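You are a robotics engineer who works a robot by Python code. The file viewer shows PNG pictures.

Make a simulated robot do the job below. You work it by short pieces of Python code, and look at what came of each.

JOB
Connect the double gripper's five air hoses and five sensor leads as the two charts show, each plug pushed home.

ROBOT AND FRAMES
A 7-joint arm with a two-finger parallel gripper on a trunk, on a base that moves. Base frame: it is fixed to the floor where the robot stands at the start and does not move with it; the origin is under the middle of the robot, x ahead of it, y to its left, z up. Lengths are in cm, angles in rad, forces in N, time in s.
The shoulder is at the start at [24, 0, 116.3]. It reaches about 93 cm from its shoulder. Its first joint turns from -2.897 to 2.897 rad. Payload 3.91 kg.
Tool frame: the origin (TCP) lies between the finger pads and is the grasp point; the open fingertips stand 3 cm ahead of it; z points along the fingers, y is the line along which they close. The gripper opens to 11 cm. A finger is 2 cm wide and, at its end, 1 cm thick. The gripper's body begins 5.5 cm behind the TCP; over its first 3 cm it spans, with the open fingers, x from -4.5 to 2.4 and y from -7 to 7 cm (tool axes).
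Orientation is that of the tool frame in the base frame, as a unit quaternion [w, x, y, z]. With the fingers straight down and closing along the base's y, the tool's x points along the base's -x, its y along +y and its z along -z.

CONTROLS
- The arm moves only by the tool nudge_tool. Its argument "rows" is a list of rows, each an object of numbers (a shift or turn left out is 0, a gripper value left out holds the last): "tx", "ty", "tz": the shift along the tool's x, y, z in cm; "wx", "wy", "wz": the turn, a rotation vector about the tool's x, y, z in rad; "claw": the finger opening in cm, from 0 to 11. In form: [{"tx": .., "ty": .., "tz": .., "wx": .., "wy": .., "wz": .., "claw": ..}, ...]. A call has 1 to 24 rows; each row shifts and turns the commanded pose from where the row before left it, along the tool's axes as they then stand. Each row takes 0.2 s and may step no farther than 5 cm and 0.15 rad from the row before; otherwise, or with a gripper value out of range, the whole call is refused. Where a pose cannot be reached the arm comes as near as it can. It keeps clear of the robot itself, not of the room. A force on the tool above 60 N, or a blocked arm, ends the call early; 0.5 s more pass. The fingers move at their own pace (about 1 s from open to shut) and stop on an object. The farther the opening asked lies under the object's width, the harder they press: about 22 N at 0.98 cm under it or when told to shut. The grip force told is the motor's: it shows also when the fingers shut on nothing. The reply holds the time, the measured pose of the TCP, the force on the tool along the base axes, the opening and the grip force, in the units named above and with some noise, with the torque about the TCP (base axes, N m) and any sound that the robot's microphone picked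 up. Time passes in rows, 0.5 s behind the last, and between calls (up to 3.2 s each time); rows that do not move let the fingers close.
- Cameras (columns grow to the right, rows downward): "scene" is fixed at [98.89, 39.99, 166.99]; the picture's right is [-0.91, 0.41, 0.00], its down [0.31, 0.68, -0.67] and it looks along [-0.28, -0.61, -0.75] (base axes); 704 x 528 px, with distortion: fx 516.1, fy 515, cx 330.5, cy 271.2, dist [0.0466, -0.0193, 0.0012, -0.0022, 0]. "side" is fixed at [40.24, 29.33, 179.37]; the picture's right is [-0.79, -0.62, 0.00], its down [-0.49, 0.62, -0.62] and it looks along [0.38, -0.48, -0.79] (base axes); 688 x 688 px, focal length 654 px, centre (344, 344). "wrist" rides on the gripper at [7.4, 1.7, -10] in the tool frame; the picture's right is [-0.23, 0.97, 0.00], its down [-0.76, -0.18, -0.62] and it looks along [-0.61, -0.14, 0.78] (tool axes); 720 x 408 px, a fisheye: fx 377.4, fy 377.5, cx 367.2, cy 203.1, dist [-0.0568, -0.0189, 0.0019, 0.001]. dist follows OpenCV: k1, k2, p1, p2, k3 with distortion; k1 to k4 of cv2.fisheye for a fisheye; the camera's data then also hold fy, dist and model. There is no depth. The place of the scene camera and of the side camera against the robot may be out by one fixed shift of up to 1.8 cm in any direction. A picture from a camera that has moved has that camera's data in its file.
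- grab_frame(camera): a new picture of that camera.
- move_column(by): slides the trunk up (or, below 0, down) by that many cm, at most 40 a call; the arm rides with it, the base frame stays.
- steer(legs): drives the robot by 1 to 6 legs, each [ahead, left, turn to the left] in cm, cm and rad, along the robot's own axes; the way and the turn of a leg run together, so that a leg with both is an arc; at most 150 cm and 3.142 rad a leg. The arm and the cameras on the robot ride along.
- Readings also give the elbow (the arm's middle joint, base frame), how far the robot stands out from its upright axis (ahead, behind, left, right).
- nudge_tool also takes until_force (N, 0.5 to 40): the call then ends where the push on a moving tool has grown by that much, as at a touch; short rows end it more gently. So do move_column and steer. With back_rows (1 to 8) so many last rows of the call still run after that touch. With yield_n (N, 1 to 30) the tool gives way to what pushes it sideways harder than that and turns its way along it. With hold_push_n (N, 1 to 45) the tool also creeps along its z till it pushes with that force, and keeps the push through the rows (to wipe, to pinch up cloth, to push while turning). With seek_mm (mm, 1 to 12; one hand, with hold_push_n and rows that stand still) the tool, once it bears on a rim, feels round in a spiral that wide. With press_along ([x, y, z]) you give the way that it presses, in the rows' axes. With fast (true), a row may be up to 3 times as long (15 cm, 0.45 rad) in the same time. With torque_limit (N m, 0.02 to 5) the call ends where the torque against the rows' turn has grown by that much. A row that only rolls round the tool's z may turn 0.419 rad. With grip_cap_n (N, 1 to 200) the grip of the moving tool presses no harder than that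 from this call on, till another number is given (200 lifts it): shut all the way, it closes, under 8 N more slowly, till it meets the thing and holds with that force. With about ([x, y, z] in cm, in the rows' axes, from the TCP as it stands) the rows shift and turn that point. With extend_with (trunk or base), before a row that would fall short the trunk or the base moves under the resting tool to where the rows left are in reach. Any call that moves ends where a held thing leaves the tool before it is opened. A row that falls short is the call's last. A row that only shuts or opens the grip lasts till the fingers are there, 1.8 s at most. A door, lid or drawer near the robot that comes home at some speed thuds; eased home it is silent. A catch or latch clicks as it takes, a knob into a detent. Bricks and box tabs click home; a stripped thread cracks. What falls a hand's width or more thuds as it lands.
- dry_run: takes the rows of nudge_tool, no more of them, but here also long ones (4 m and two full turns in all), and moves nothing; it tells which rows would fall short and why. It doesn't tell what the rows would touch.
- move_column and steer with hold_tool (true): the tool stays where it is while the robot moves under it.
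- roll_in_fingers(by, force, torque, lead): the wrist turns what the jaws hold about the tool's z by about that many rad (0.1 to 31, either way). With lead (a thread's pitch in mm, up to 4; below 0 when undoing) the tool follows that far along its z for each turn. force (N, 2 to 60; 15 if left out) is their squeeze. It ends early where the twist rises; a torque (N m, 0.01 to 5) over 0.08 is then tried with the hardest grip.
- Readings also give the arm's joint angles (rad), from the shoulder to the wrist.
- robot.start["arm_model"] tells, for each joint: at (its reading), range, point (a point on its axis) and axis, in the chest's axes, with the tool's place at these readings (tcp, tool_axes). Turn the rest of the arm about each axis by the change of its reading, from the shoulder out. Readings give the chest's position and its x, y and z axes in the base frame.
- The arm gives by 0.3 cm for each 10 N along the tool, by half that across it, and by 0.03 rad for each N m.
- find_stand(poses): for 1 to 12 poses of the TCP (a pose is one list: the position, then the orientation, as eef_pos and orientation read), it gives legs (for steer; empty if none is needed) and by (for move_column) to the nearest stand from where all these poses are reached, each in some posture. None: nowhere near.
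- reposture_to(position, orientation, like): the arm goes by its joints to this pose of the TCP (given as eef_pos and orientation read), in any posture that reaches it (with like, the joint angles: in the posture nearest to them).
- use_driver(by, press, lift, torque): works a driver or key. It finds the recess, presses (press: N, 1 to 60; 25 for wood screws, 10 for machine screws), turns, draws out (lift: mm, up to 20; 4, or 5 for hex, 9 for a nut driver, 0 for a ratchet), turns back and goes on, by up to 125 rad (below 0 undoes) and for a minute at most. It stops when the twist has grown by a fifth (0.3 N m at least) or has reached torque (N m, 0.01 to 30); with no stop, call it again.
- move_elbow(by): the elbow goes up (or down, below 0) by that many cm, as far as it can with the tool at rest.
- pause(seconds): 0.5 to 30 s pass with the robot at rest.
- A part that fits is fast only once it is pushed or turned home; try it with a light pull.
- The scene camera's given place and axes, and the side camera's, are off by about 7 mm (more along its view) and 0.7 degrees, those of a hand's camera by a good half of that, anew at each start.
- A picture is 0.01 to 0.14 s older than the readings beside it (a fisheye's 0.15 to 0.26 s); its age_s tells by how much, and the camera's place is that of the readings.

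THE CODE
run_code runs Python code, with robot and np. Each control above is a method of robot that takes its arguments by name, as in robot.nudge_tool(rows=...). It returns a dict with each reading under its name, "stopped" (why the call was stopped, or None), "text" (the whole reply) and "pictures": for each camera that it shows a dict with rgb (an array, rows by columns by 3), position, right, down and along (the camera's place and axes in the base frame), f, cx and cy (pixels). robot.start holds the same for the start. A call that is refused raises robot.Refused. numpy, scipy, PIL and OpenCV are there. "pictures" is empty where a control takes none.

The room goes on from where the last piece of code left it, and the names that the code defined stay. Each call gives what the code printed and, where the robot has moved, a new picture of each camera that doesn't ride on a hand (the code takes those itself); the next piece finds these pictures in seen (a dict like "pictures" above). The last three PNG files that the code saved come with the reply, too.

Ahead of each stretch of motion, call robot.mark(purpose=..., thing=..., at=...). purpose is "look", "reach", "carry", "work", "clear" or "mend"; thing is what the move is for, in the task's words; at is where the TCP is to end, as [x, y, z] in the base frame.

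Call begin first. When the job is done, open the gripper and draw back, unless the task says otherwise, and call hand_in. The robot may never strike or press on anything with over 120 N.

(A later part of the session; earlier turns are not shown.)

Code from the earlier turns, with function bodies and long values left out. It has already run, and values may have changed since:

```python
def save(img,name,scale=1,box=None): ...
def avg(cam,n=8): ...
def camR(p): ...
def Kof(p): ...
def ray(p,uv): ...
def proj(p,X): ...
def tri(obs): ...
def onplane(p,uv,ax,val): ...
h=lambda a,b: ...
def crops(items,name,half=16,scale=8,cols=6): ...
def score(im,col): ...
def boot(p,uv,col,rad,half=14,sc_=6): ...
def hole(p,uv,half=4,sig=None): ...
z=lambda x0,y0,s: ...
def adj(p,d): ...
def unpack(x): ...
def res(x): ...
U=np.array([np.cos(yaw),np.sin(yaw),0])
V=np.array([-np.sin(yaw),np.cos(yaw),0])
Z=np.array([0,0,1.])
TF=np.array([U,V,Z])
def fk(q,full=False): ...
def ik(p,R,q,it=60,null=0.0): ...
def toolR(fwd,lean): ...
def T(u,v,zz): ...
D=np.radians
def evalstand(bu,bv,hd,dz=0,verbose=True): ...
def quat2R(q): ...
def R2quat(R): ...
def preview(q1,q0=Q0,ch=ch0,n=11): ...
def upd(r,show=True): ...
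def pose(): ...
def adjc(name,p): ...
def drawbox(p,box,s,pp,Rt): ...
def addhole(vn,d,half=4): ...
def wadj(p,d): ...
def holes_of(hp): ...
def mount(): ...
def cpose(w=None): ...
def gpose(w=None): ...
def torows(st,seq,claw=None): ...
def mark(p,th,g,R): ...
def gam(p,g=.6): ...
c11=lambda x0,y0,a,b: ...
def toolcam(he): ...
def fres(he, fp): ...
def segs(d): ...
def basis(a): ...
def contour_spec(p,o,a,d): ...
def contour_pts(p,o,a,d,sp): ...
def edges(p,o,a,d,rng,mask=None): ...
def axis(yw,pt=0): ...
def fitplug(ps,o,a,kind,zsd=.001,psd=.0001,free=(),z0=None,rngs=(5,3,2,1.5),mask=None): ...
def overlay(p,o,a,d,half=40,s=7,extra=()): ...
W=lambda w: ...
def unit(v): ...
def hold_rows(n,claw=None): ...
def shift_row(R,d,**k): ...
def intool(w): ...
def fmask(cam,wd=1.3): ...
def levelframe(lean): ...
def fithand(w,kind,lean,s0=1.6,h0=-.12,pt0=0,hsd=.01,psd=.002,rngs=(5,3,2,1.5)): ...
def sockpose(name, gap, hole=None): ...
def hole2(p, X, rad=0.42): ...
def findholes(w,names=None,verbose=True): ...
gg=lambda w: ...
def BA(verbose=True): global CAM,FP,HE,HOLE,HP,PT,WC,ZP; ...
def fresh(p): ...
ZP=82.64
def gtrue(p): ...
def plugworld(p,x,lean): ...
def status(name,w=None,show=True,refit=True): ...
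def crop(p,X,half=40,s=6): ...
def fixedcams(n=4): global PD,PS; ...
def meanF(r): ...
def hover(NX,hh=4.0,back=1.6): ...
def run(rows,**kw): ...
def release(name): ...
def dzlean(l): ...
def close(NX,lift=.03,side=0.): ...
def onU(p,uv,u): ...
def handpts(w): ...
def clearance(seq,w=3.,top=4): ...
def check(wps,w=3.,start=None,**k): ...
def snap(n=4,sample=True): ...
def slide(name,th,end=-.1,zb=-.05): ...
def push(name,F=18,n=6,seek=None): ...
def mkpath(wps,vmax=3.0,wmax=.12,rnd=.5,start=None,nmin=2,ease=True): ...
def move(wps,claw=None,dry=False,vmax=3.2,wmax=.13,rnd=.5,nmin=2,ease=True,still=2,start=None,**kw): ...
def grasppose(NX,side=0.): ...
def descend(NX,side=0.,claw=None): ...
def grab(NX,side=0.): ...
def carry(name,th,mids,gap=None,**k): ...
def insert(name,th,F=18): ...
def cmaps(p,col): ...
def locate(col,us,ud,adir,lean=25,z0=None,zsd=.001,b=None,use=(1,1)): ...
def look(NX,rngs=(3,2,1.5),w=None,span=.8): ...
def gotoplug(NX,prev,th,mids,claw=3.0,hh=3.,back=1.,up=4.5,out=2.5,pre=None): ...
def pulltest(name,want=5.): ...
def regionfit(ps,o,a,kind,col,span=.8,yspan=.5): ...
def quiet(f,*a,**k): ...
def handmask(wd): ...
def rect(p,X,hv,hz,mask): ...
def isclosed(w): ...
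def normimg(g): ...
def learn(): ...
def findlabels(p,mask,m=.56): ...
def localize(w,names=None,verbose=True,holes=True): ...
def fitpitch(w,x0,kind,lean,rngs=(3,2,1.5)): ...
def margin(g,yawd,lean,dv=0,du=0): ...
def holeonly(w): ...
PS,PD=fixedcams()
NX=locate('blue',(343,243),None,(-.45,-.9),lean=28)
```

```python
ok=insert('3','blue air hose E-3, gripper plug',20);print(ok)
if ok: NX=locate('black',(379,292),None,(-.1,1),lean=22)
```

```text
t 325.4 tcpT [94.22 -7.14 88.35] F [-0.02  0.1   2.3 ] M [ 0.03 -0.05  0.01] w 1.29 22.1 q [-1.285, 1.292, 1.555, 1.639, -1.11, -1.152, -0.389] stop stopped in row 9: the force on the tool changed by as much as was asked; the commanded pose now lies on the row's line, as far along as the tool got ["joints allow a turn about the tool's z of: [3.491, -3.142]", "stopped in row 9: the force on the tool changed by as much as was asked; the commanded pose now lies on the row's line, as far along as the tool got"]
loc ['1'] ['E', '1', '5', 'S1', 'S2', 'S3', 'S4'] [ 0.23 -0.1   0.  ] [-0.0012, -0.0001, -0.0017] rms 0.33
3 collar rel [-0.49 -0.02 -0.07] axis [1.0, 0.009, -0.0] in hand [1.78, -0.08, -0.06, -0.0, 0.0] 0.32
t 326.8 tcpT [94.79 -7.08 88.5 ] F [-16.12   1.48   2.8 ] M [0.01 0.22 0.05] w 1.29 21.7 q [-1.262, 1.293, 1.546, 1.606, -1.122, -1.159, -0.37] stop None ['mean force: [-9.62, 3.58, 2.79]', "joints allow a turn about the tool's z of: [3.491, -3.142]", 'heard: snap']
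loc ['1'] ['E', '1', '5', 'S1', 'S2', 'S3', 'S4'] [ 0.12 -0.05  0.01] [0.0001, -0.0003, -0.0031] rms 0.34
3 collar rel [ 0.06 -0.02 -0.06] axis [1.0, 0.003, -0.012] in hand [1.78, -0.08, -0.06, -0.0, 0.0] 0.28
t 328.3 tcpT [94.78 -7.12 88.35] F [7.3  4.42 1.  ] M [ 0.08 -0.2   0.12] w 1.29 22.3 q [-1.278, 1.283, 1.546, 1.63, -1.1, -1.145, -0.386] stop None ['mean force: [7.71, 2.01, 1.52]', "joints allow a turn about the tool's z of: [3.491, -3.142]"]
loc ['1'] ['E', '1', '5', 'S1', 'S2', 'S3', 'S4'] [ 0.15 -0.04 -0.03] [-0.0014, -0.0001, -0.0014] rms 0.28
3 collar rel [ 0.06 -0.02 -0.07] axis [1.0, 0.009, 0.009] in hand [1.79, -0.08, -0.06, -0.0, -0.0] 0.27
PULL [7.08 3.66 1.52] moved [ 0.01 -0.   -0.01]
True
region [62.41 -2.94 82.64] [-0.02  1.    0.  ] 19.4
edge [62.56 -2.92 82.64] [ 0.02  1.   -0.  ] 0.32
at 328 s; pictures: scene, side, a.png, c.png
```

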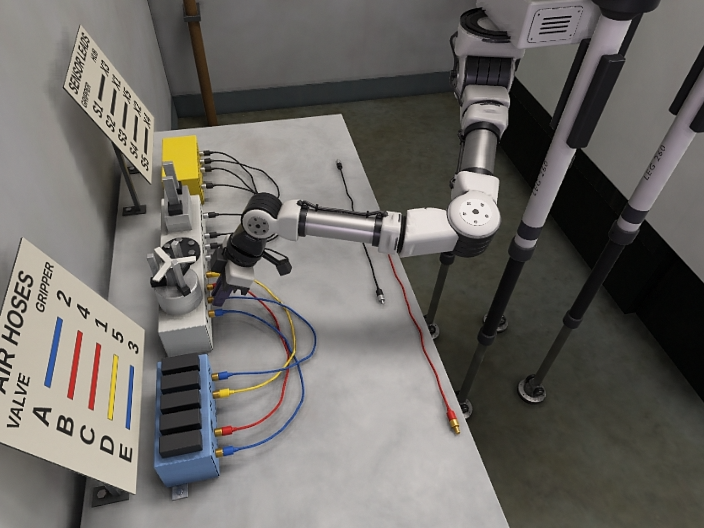

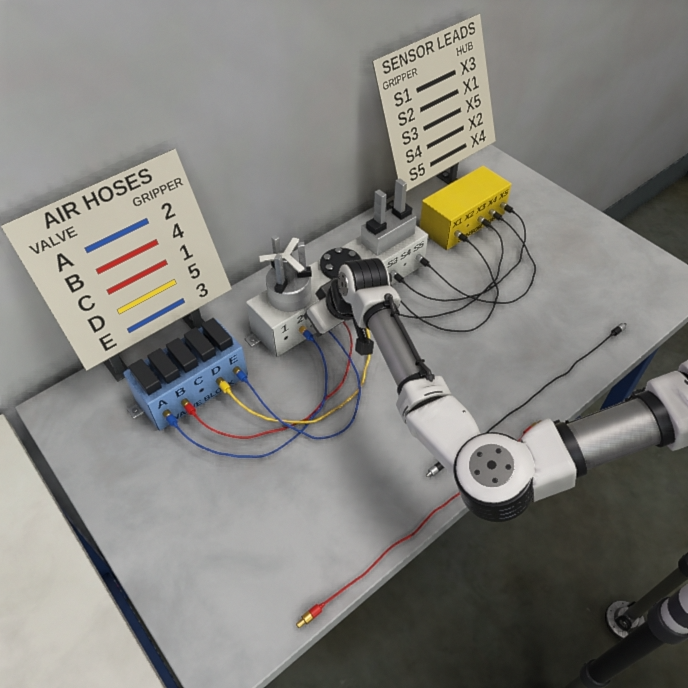

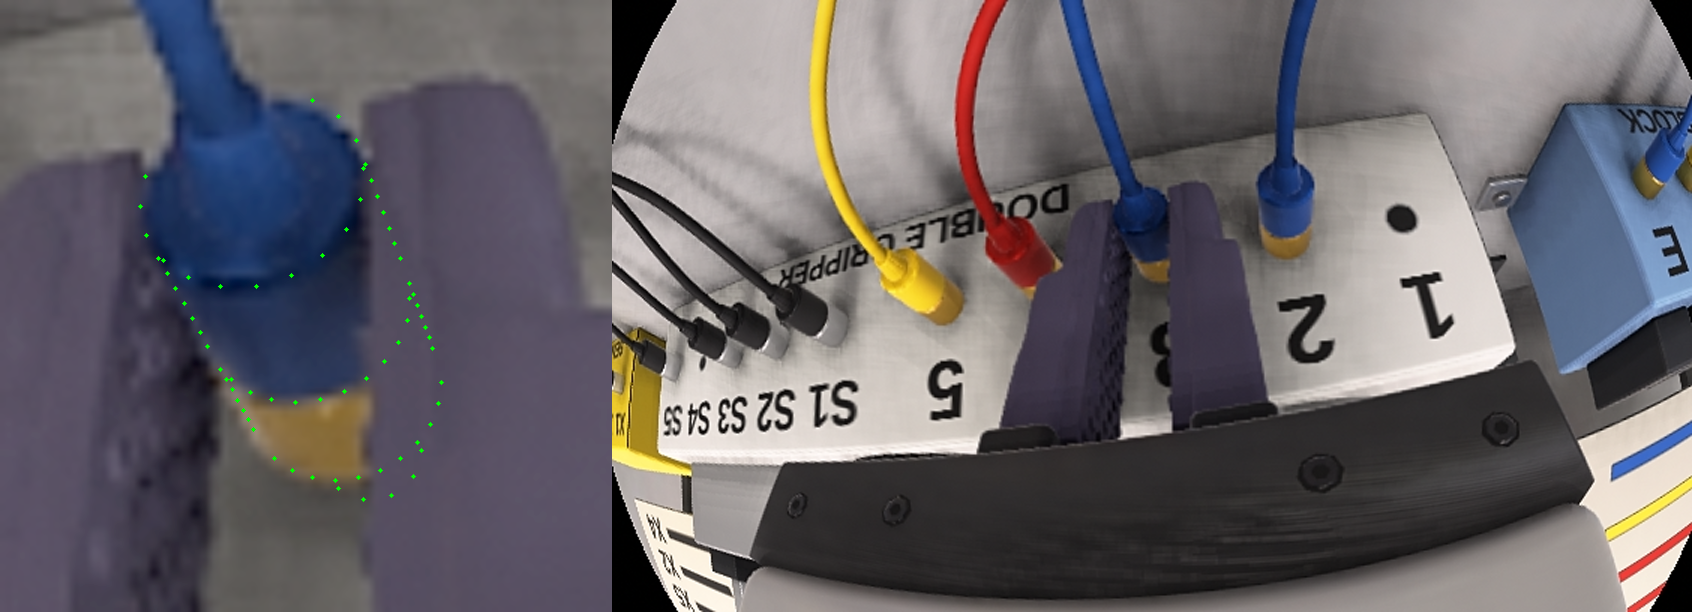

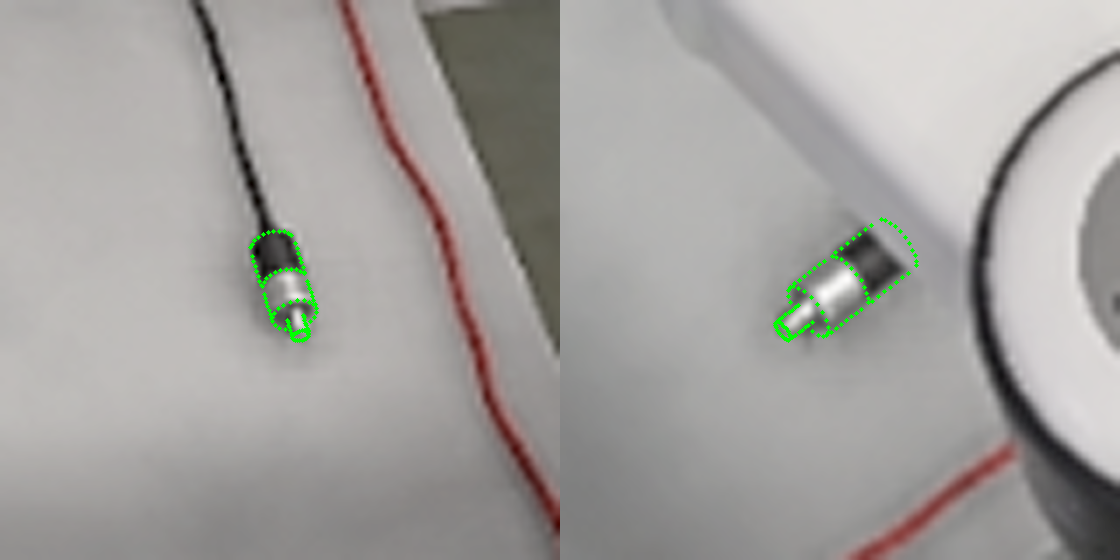

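```python
g,R=gpose();mids=[(T(78,-7,92),toolR(T(1,.9,0),D(24)))]
if move([(g+Z*4.5-U*2.5,R)]+mids+[hover(NX,3,1),grasppose(NX)],dry=True):
    gotoplug(NX,'blue air hose E-3, gripper plug','sensor lead S4-X2, gripper plug',mids)
```

```text
21 rows
every row is in reach
clear [((1.47, 0), ('tip', 'grip')), ((1.72, 0), ('tip', 'star')), ((1.83, 0), ('tip', 'cyl')), ((2.57, 0), ('finger', 'grip'))] of 22
21 rows
every row is in reach
t 329.5 tcpT [94.79 -7.15 88.35] F [0.08 0.12 0.2 ] M [0.01 0.02 0.  ] w 2.57 0.0 q [-1.276, 1.281, 1.546, 1.628, -1.096, -1.145, -0.387] stop None ['mean force: [0.56, 0.38, 0.26]', "joints allow a turn about the tool's z of: [3.491, -3.142]"]
t 334.0 tcpT [62.03 -6.4  88.44] F [-0.04  0.2  -0.3 ] M [0.   0.   0.01] w 2.99 0.0 q [-1.796, 1.511, 1.847, 2.435, -1.018, -1.674, -2.201] stop None ['mean force: [0.38, 0.06, 0.05]', "joints allow a turn about the tool's z of: [2.618, -1.047]"]
  G [62.1  -5.32 85.63] err [-0.4   0.22 -0.01] rot err [0.001, 0.01, -0.013] 20 rows
no landmarks
region [62.52 -3.21 82.64] [ 0.04  1.   -0.  ] 19.9
plug [62.47 -3.18 82.64] [ 0.03  1.   -0.  ] 0.45 moved [-0.09 -0.25 -0.  ]
at 334 s; pictures: scene, side, a.png
```

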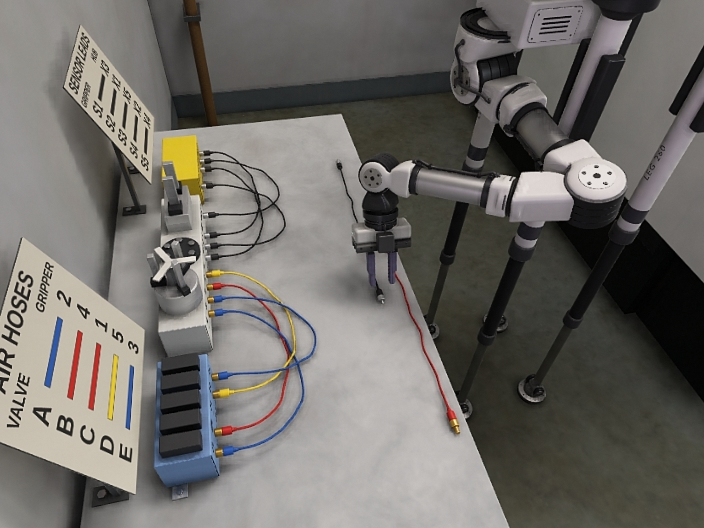

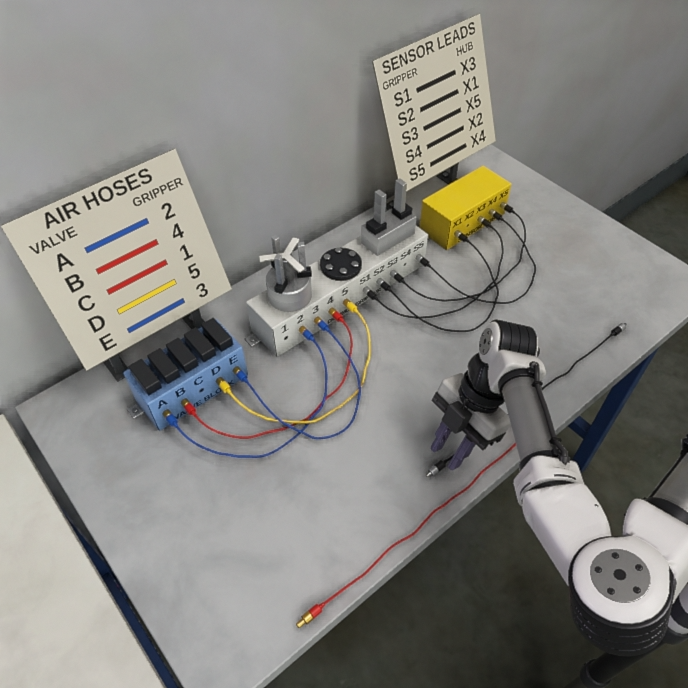

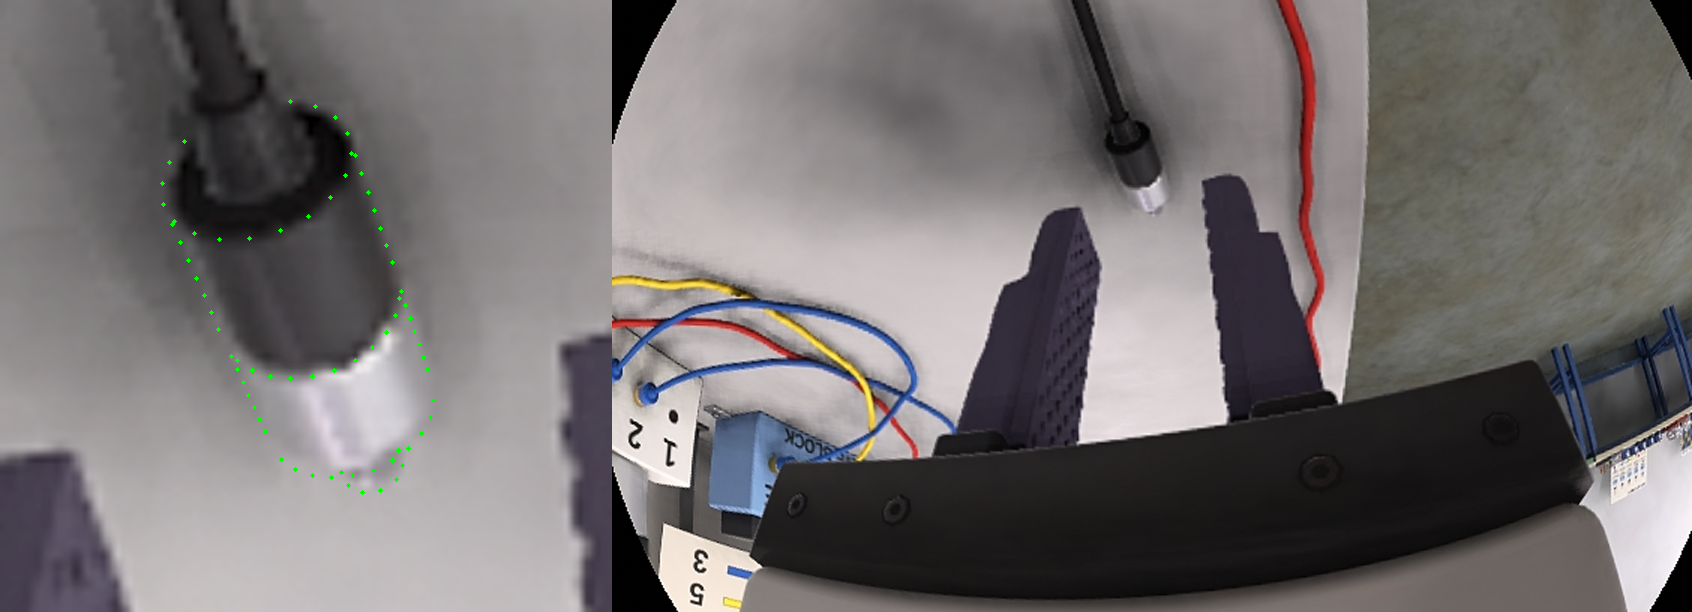

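```python
if grab(NX):
    g,R=gpose(); l=NX['lean']
    carry('S4','sensor lead S4-X2, gripper plug', lambda g1,R1:[(g+Z*4.5+U*1.8-V*.5,R),(T(78,-17,89.5),toolR(T(1,.7,0),l)),(g1-U*6+Z*3.0+V*.7,R1),(g1-U*2.3+Z*1.6,R1)])
```

```text
t 337.1 tcpT [62.52 -5.98 85.21] F [0.08 0.12 0.5 ] M [ 0.01 -0.04  0.02] w 2.99 0.0 q [-1.789, 1.464, 1.923, 2.386, -0.929, -1.635, -2.201] stop stopped in row 13: the force on the tool changed by as much as was asked; the commanded pose now lies on the row's line, as far along as the tool got ["joints allow a turn about the tool's z of: [2.618, -1.222]", "stopped in row 13: the force on the tool changed by as much as was asked; the commanded pose now lies on the row's line, as far along as the tool got"]
  touch G [62.57 -4.78 82.66] aim [62.43 -4.79 82.58]
t 338.4 tcpT [62.52 -5.98 85.21] F [ 0.09 -0.39 -0.7 ] M [-0.01 -0.01 -0.04] w 1.31 21.9 q [-1.789, 1.464, 1.923, 2.386, -0.929, -1.635, -2.201] stop None ['mean force: [0.0, -0.3, 0.03]', "joints allow a turn about the tool's z of: [2.618, -1.222]"]
in hand [ 2.04 -0.01  0.02  0.    0.  ] 0.26 G [62.57 -4.78 82.66]
clear [((2.75, 23), ('tip', 'grip')), ((3.6, 23), ('finger', 'grip')), ((4.19, 23), ('body', 'par')), ((4.25, 23), ('tip', 'par'))] of 24
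21 rows
every row is in reach
t 343.1 tcpT [ 93.15 -29.68  88.74] F [ 0.16  0.65 -0.7 ] M [0.01 0.02 0.02] w 1.31 21.8 q [-0.934, 1.506, 1.731, 1.831, -1.145, -1.204, -0.99] stop None ['mean force: [0.17, -0.12, -0.3]', "joints allow a turn about the tool's z of: [4.189, -2.793]"]
  G [ 94.1  -29.66  86.01] err [-0.14  0.03  0.1 ] rot err [-0.002, -0.001, -0.001] 21 rows
loc ['X2'] ['4', '5', 'S1', 'S2', 'X1', 'X2', 'X3'] [ 0.14 -0.07  0.02] [-0.0003, -0.0002, 0.0003] rms 0.44
S4 collar rel [-1.7  -0.05  0.13] axis [1.0, -0.001, 0.001] in hand [2.05, -0.01, 0.02, 0.0, -0.0] 0.28
at 343 s; pictures: scene, side, b.png, a.png
```

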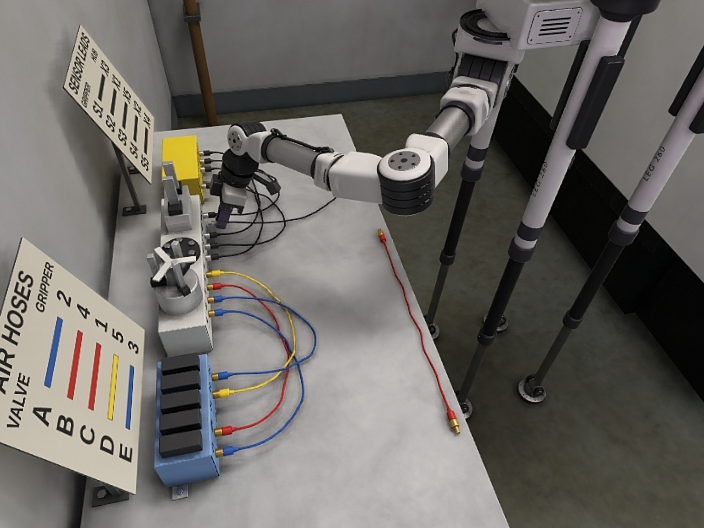

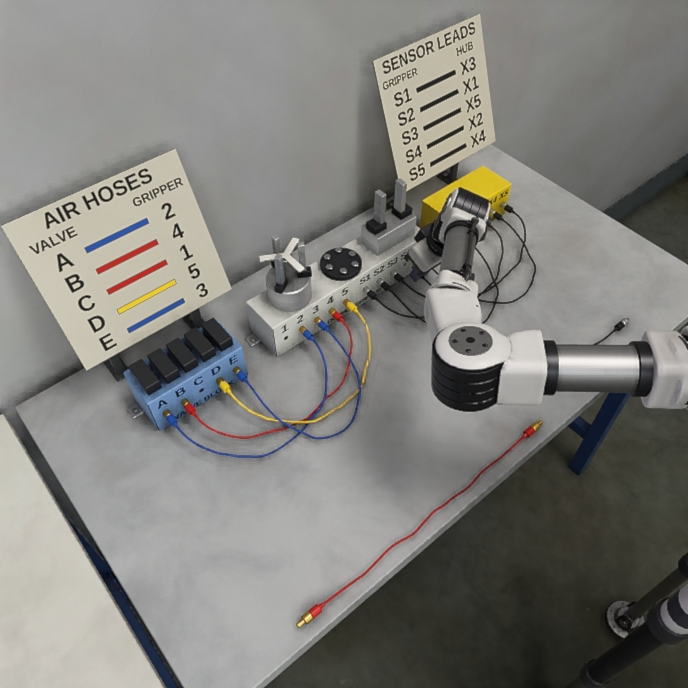

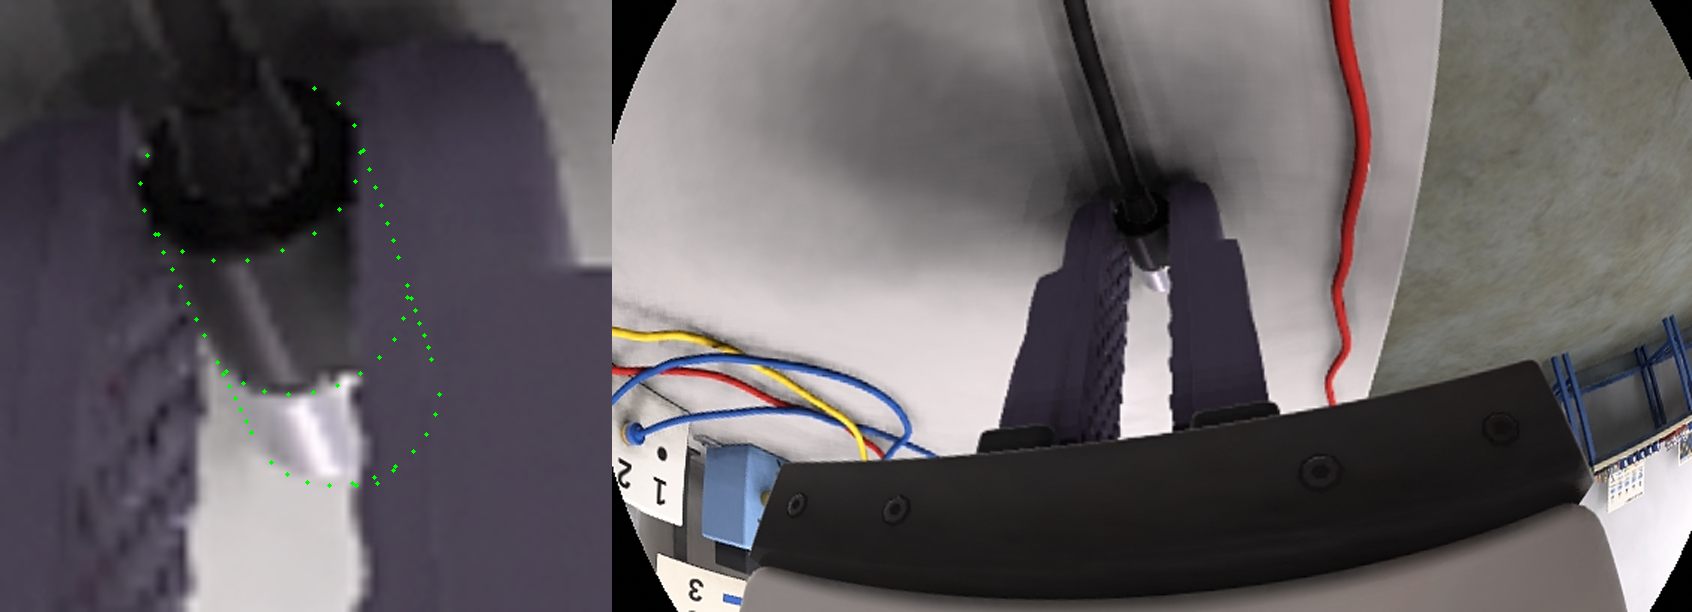

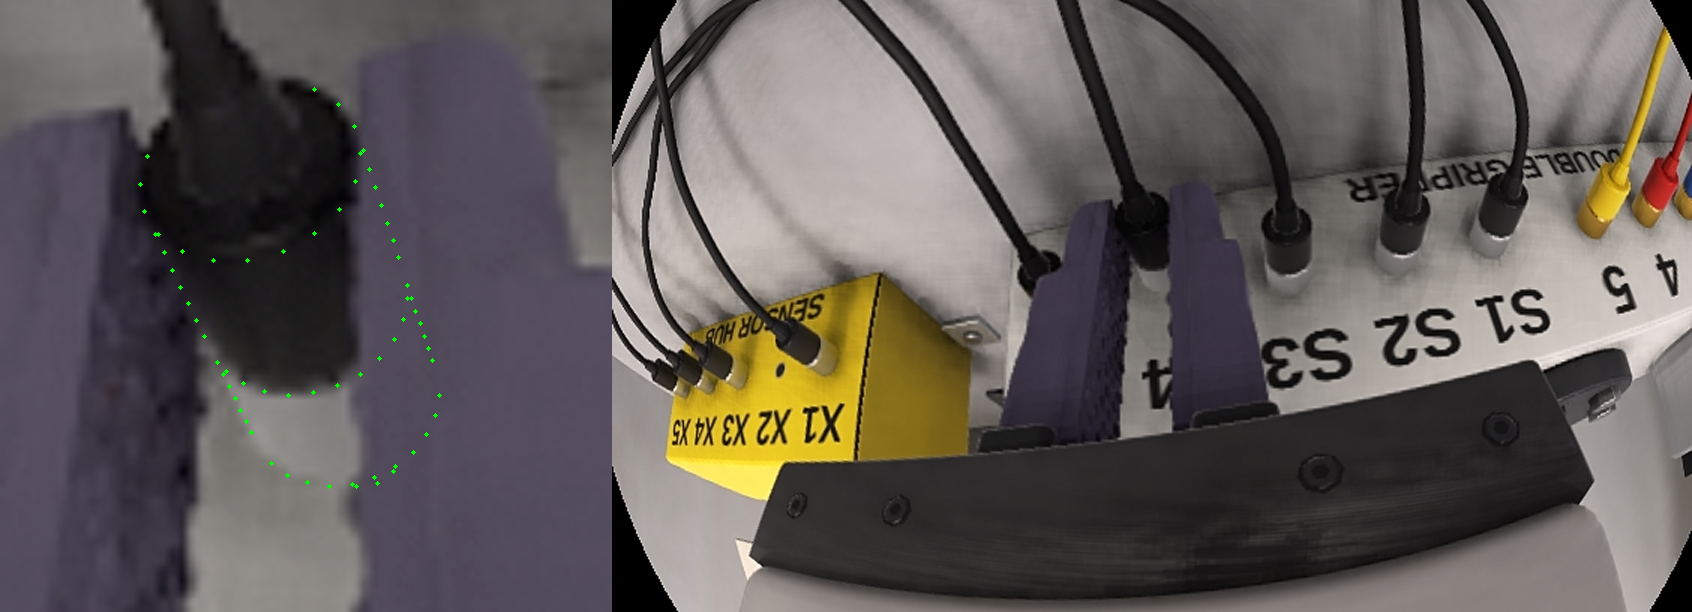

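```python
ok=insert('S4','sensor lead S4-X2, gripper plug',18);print(ok)
if ok:
    NX=locate('black',None,(619,326),(0.0,-1),lean=22)
    save(PD['rgb'],'b.png',6,(540,270,688,390))
```

```text
t 345.3 tcpT [ 94.48 -29.65  88.37] F [0.84 0.81 1.2 ] M [ 0.03 -0.02  0.02] w 1.31 22.2 q [-0.904, 1.497, 1.723, 1.772, -1.157, -1.204, -0.958] stop stopped in row 7: the force on the tool changed by as much as was asked; the commanded pose now lies on the row's line, as far along as the tool got ["joints allow a turn about the tool's z of: [4.014, -2.967]", "stopped in row 7: the force on the tool changed by as much as was asked; the commanded pose now lies on the row's line, as far along as the tool got"]
loc ['X2'] ['5', 'S1', 'S2', 'X1', 'X2', 'X3'] [0.04 0.03 0.06] [0.0008, -0.0001, -0.0012] rms 0.5
S4 collar rel [-0.33 -0.04 -0.05] axis [1.0, 0.003, -0.003] in hand [2.03, -0.05, 0.02, 0.0, -0.0] 0.25
t 346.6 tcpT [ 95.04 -29.64  88.38] F [-16.46   2.53   2.  ] M [0.07 0.3  0.03] w 1.31 22.5 q [-0.892, 1.492, 1.717, 1.744, -1.168, -1.208, -0.941] stop None ['mean force: [-8.8, 3.74, 0.89]', "joints allow a turn about the tool's z of: [4.014, -2.967]", 'heard: snap']
loc ['X2'] ['5', 'S1', 'S2', 'X1', 'X2', 'X3'] [ 0.12 -0.09 -0.07] [-0.0008, -0.0002, -0.0005] rms 0.52
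S4 collar rel [ 0.16 -0.04 -0.05] axis [1.0, 0.003, -0.01] in hand [2.01, -0.05, 0.02, -0.0, -0.0] 0.26
t 348.1 tcpT [ 95.01 -29.65  88.33] F [ 5.61  0.14 -0.5 ] M [ 0.04 -0.08  0.01] w 1.31 22.4 q [-0.901, 1.489, 1.716, 1.759, -1.147, -1.204, -0.953] stop None ['mean force: [5.03, -0.64, -0.69]', "joints allow a turn about the tool's z of: [4.014, -2.967]"]
loc ['X2'] ['5', 'S1', 'S2', 'X1', 'X2', 'X3'] [ 0.03 -0.01  0.01] [-0.0018, -0.0003, -0.0003] rms 0.52
S4 collar rel [ 0.16 -0.04 -0.05] axis [1.0, 0.004, 0.004] in hand [2.02, -0.05, 0.02, -0.0, -0.0] 0.27
PULL [ 5.05  0.49 -0.69] moved [ 0.01  0.   -0.  ]
True
region [ 61.55 -54.32  82.64] [-0.17 -0.99  0.  ] 18.7
edge [ 61.51 -54.25  82.64] [-0.19 -0.98 -0.  ] 0.27
at 348 s; pictures: scene, side, a.png, c.png, b.png
```

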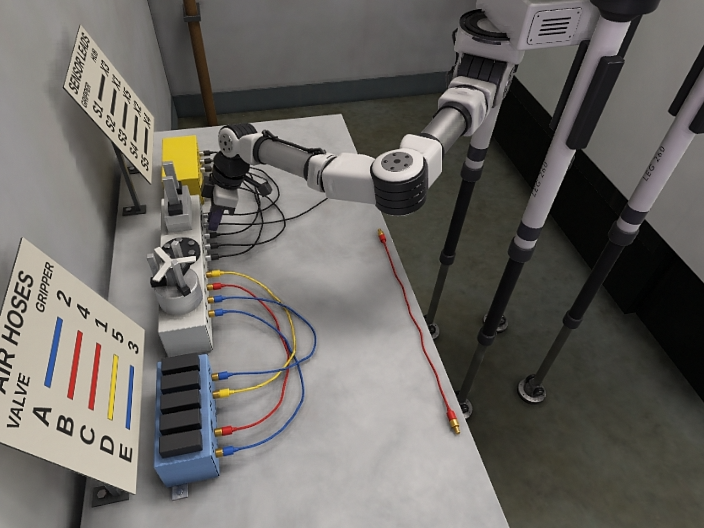

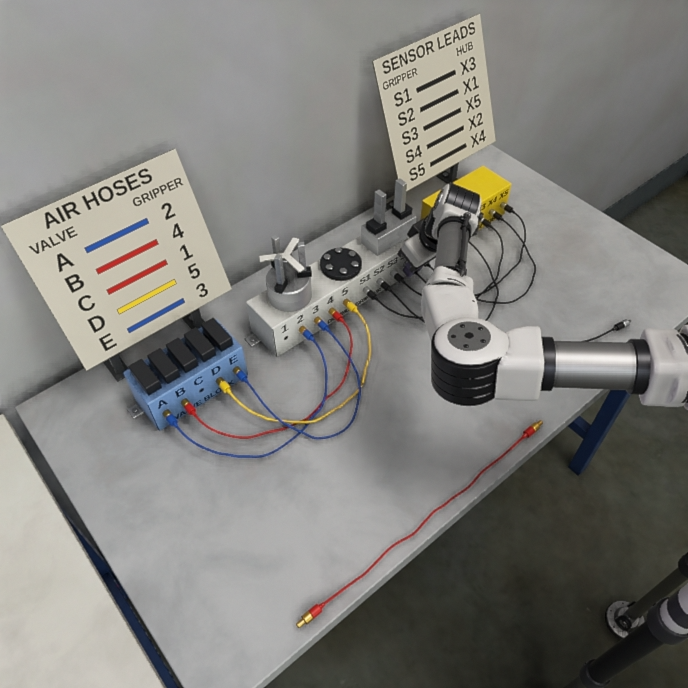

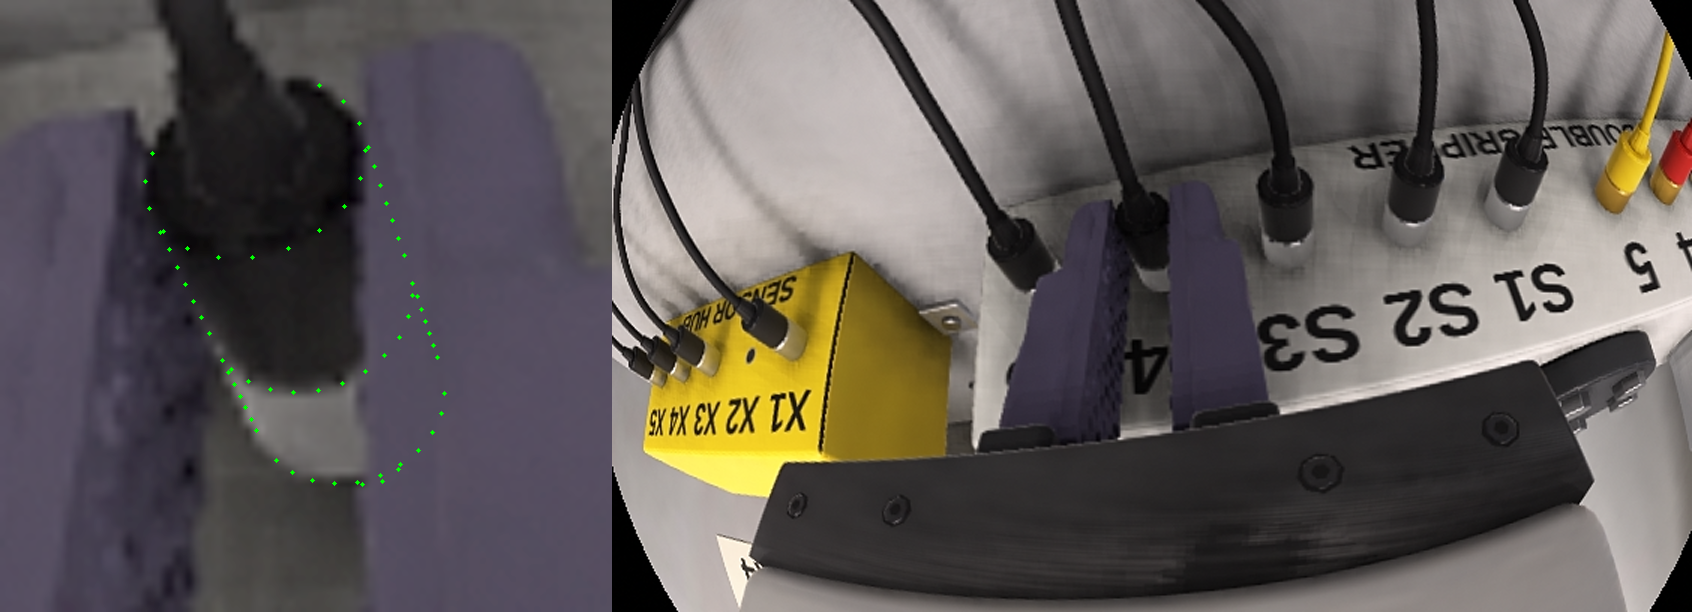

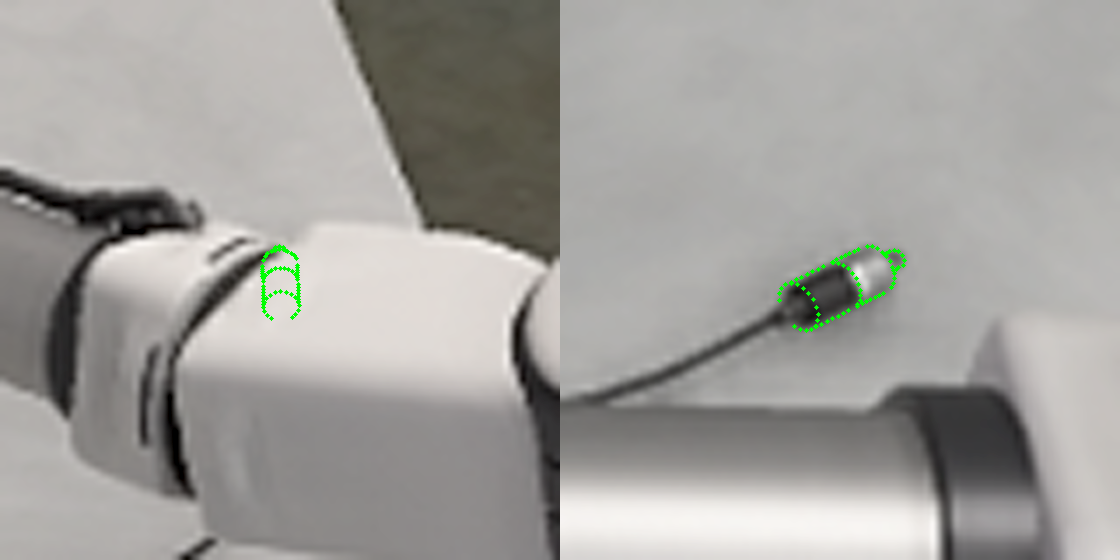

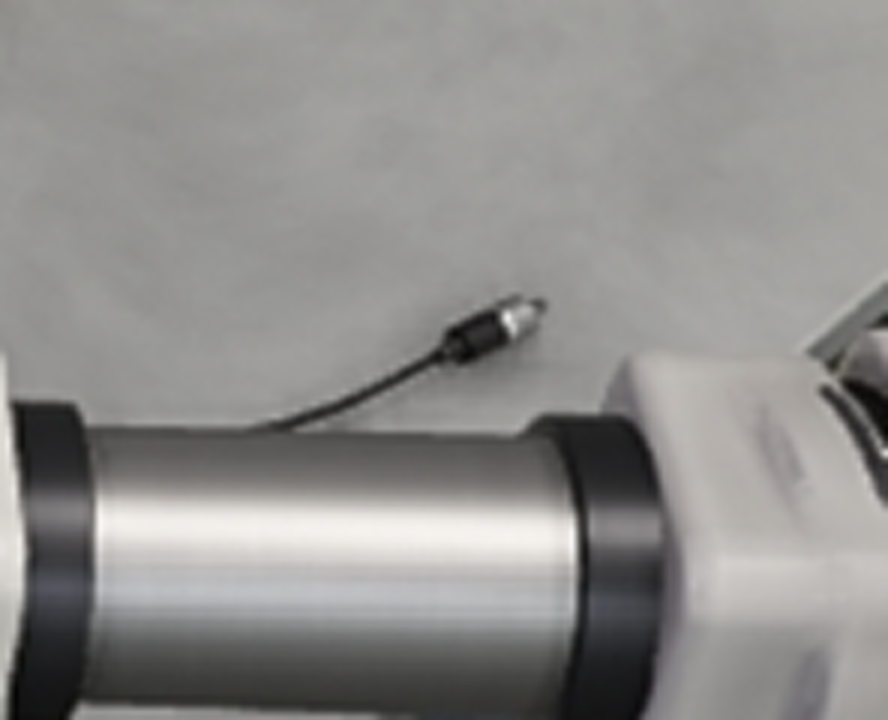

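```python
g,R=gpose();mids=[(T(78,-40,92),toolR(T(.65,-.76,0),D(22)))]
if move([(g+Z*4.5-U*2.5,R)]+mids+[hover(NX,3,1),grasppose(NX)],dry=True):
    gotoplug(NX,'sensor lead S4-X2, gripper plug','sensor lead S4-X2, hub plug',mids)
```

```text
22 rows
every row is in reach
clear [((1.47, 0), ('tip', 'grip')), ((2.31, 0), ('finger', 'grip')), ((2.97, 0), ('tip', 'par')), ((3.08, 0), ('body', 'par'))] of 25
22 rows
every row is in reach
t 349.3 tcpT [ 95.02 -29.66  88.33] F [0.23 0.36 0.5 ] M [ 0.03 -0.03  0.  ] w 2.61 0.1 q [-0.899, 1.487, 1.716, 1.759, -1.147, -1.204, -0.953] stop None ['mean force: [-0.11, 0.15, -0.23]', "joints allow a turn about the tool's z of: [4.014, -2.967]"]
t 354.2 tcpT [ 61.75 -50.43  88.41] F [-0.14 -0.75  0.  ] M [0.03 0.01 0.  ] w 3.03 0.1 q [-0.808, 1.48, 1.833, 2.466, -1.344, -1.1, 0.087] stop None ['mean force: [0.06, -0.65, -0.36]', "joints allow a turn about the tool's z of: [2.967, -3.491]"]
  G [ 61.6  -51.49  85.81] err [-0.39  0.19  0.17] rot err [0.002, 0.001, 0.001] 22 rows
no landmarks
region [ 61.46 -54.    82.64] [-0.27 -0.96 -0.  ] 21.3
plug [ 61.52 -53.99  82.64] [-0.19 -0.98 -0.  ] 0.4 moved [ 0.01  0.27 -0.  ]
at 354 s; pictures: scene, side, a.png
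```

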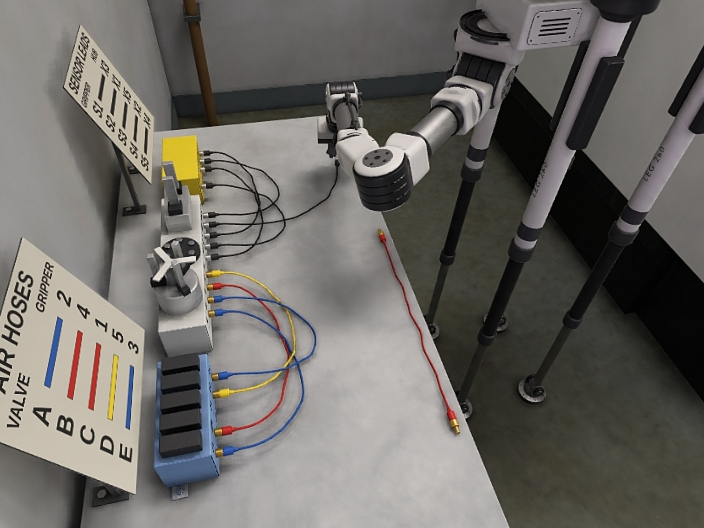

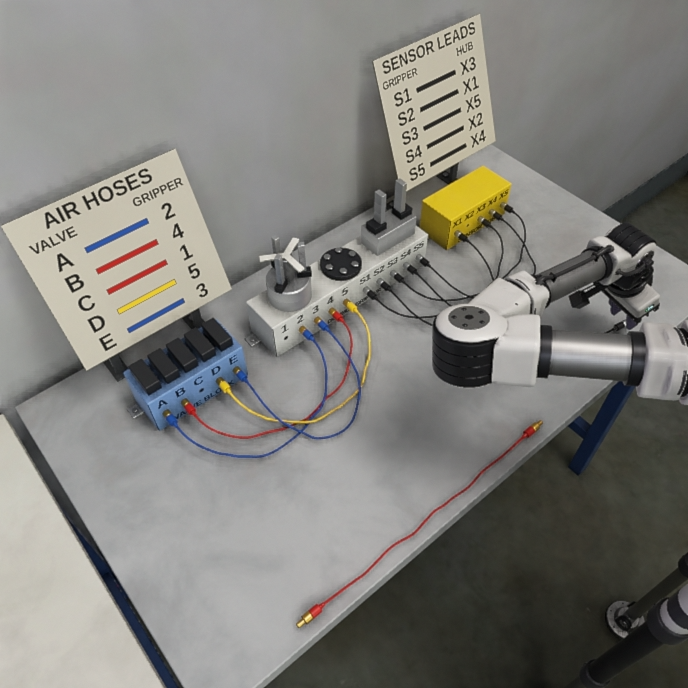

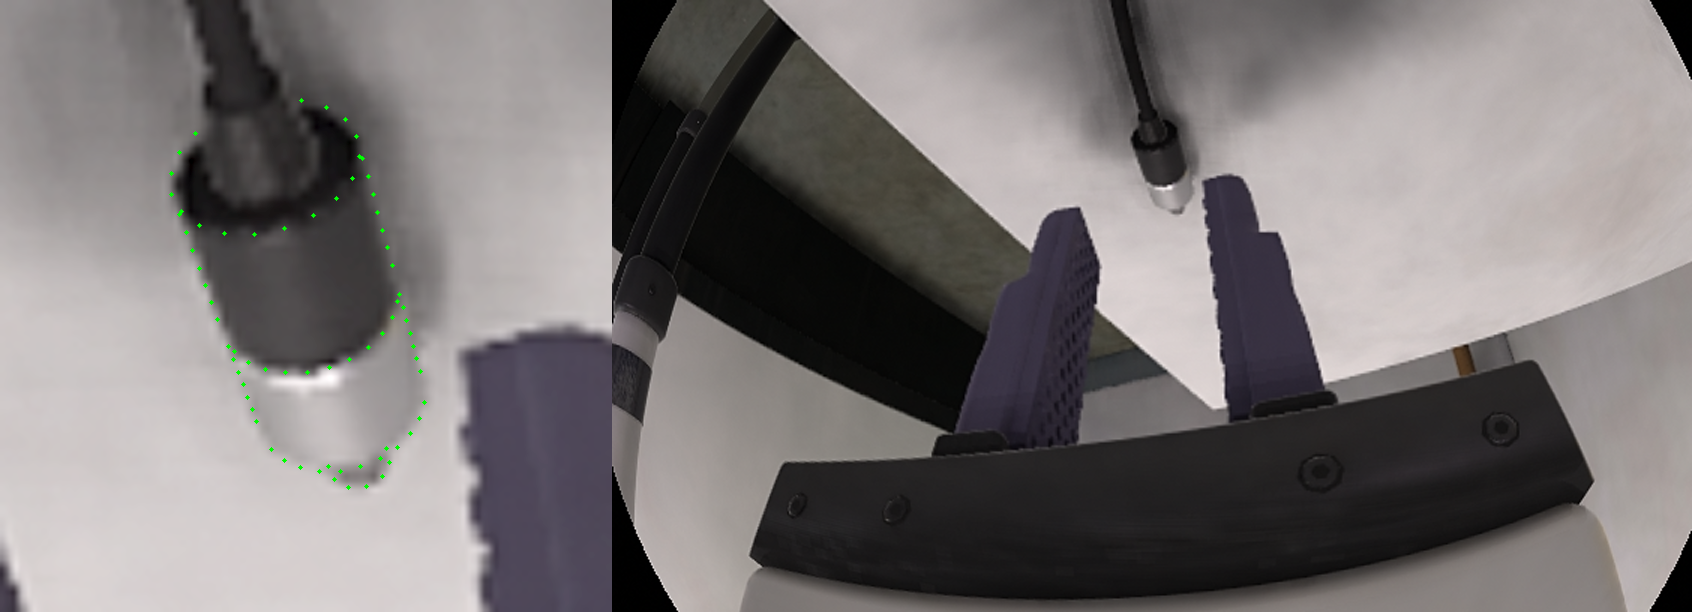

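```python
if grab(NX):
    g,R=gpose(); l=NX['lean']
    carry('X2','sensor lead S4-X2, hub plug', lambda g1,R1:[(g+Z*4.5+U*2.0+V*.4,R),(T(77,-50,89.5),toolR(T(.75,-.66,0),l)),(g1-U*6+Z*3.0,R1),(g1-U*2.3+Z*1.6,R1)])
```

```text
t 357.0 tcpT [ 61.93 -51.48  85.27] F [ 1.16 -0.15  0.2 ] M [ 0.03 -0.01  0.01] w 3.03 0.1 q [-0.773, 1.428, 1.911, 2.416, -1.257, -1.075, 0.093] stop stopped in row 11: the force on the tool changed by as much as was asked; the commanded pose now lies on the row's line, as far along as the tool got ["joints allow a turn about the tool's z of: [3.316, -3.491]", "stopped in row 11: the force on the tool changed by as much as was asked; the commanded pose now lies on the row's line, as far along as the tool got"]
  touch G [ 61.73 -52.5   82.63] aim [ 61.82 -52.39  82.58]
t 358.4 tcpT [ 61.93 -51.48  85.27] F [ 0.23 -0.56 -0.9 ] M [-0.01 -0.   -0.01] w 1.3 21.3 q [-0.773, 1.428, 1.911, 2.416, -1.257, -1.075, 0.093] stop None ['mean force: [0.08, 0.05, 0.34]', "joints allow a turn about the tool's z of: [3.316, -3.491]"]
in hand [ 1.69 -0.05  0.02  0.   -0.  ] 0.29 G [ 61.73 -52.5   82.62]
clear [((2.38, 23), ('tip', 'hub')), ((3.22, 23), ('finger', 'hub')), ((5.45, 23), ('body', 'hub')), ((7.0, 23), ('neck', 'hub'))] of 24
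21 rows
every row is in reach
t 363.1 tcpT [ 93.71 -47.61  88.41] F [ 0.58 -0.28 -0.2 ] M [-0.03 -0.02  0.  ] w 1.31 22.0 q [-0.531, 1.419, 1.648, 1.703, -1.047, -1.37, -1.232] stop None ['mean force: [0.02, -0.49, -0.18]', "joints allow a turn about the tool's z of: [4.363, -2.618]"]
  G [ 94.57 -47.54  85.77] err [-0.05  0.17 -0.14] rot err [-0.008, -0.002, 0.003] 21 rows
loc [] ['S4', 'S5', 'X5'] [ 0.09 -0.1   0.  ] [0.001, -0.0, -0.0007] rms 0.23
X2 collar rel [-1.64  0.08 -0.14] axis [1.0, 0.003, 0.002] in hand [1.7, -0.07, 0.02, -0.0, -0.0] 0.28
at 363 s; pictures: scene, side, b.png, a.png
```

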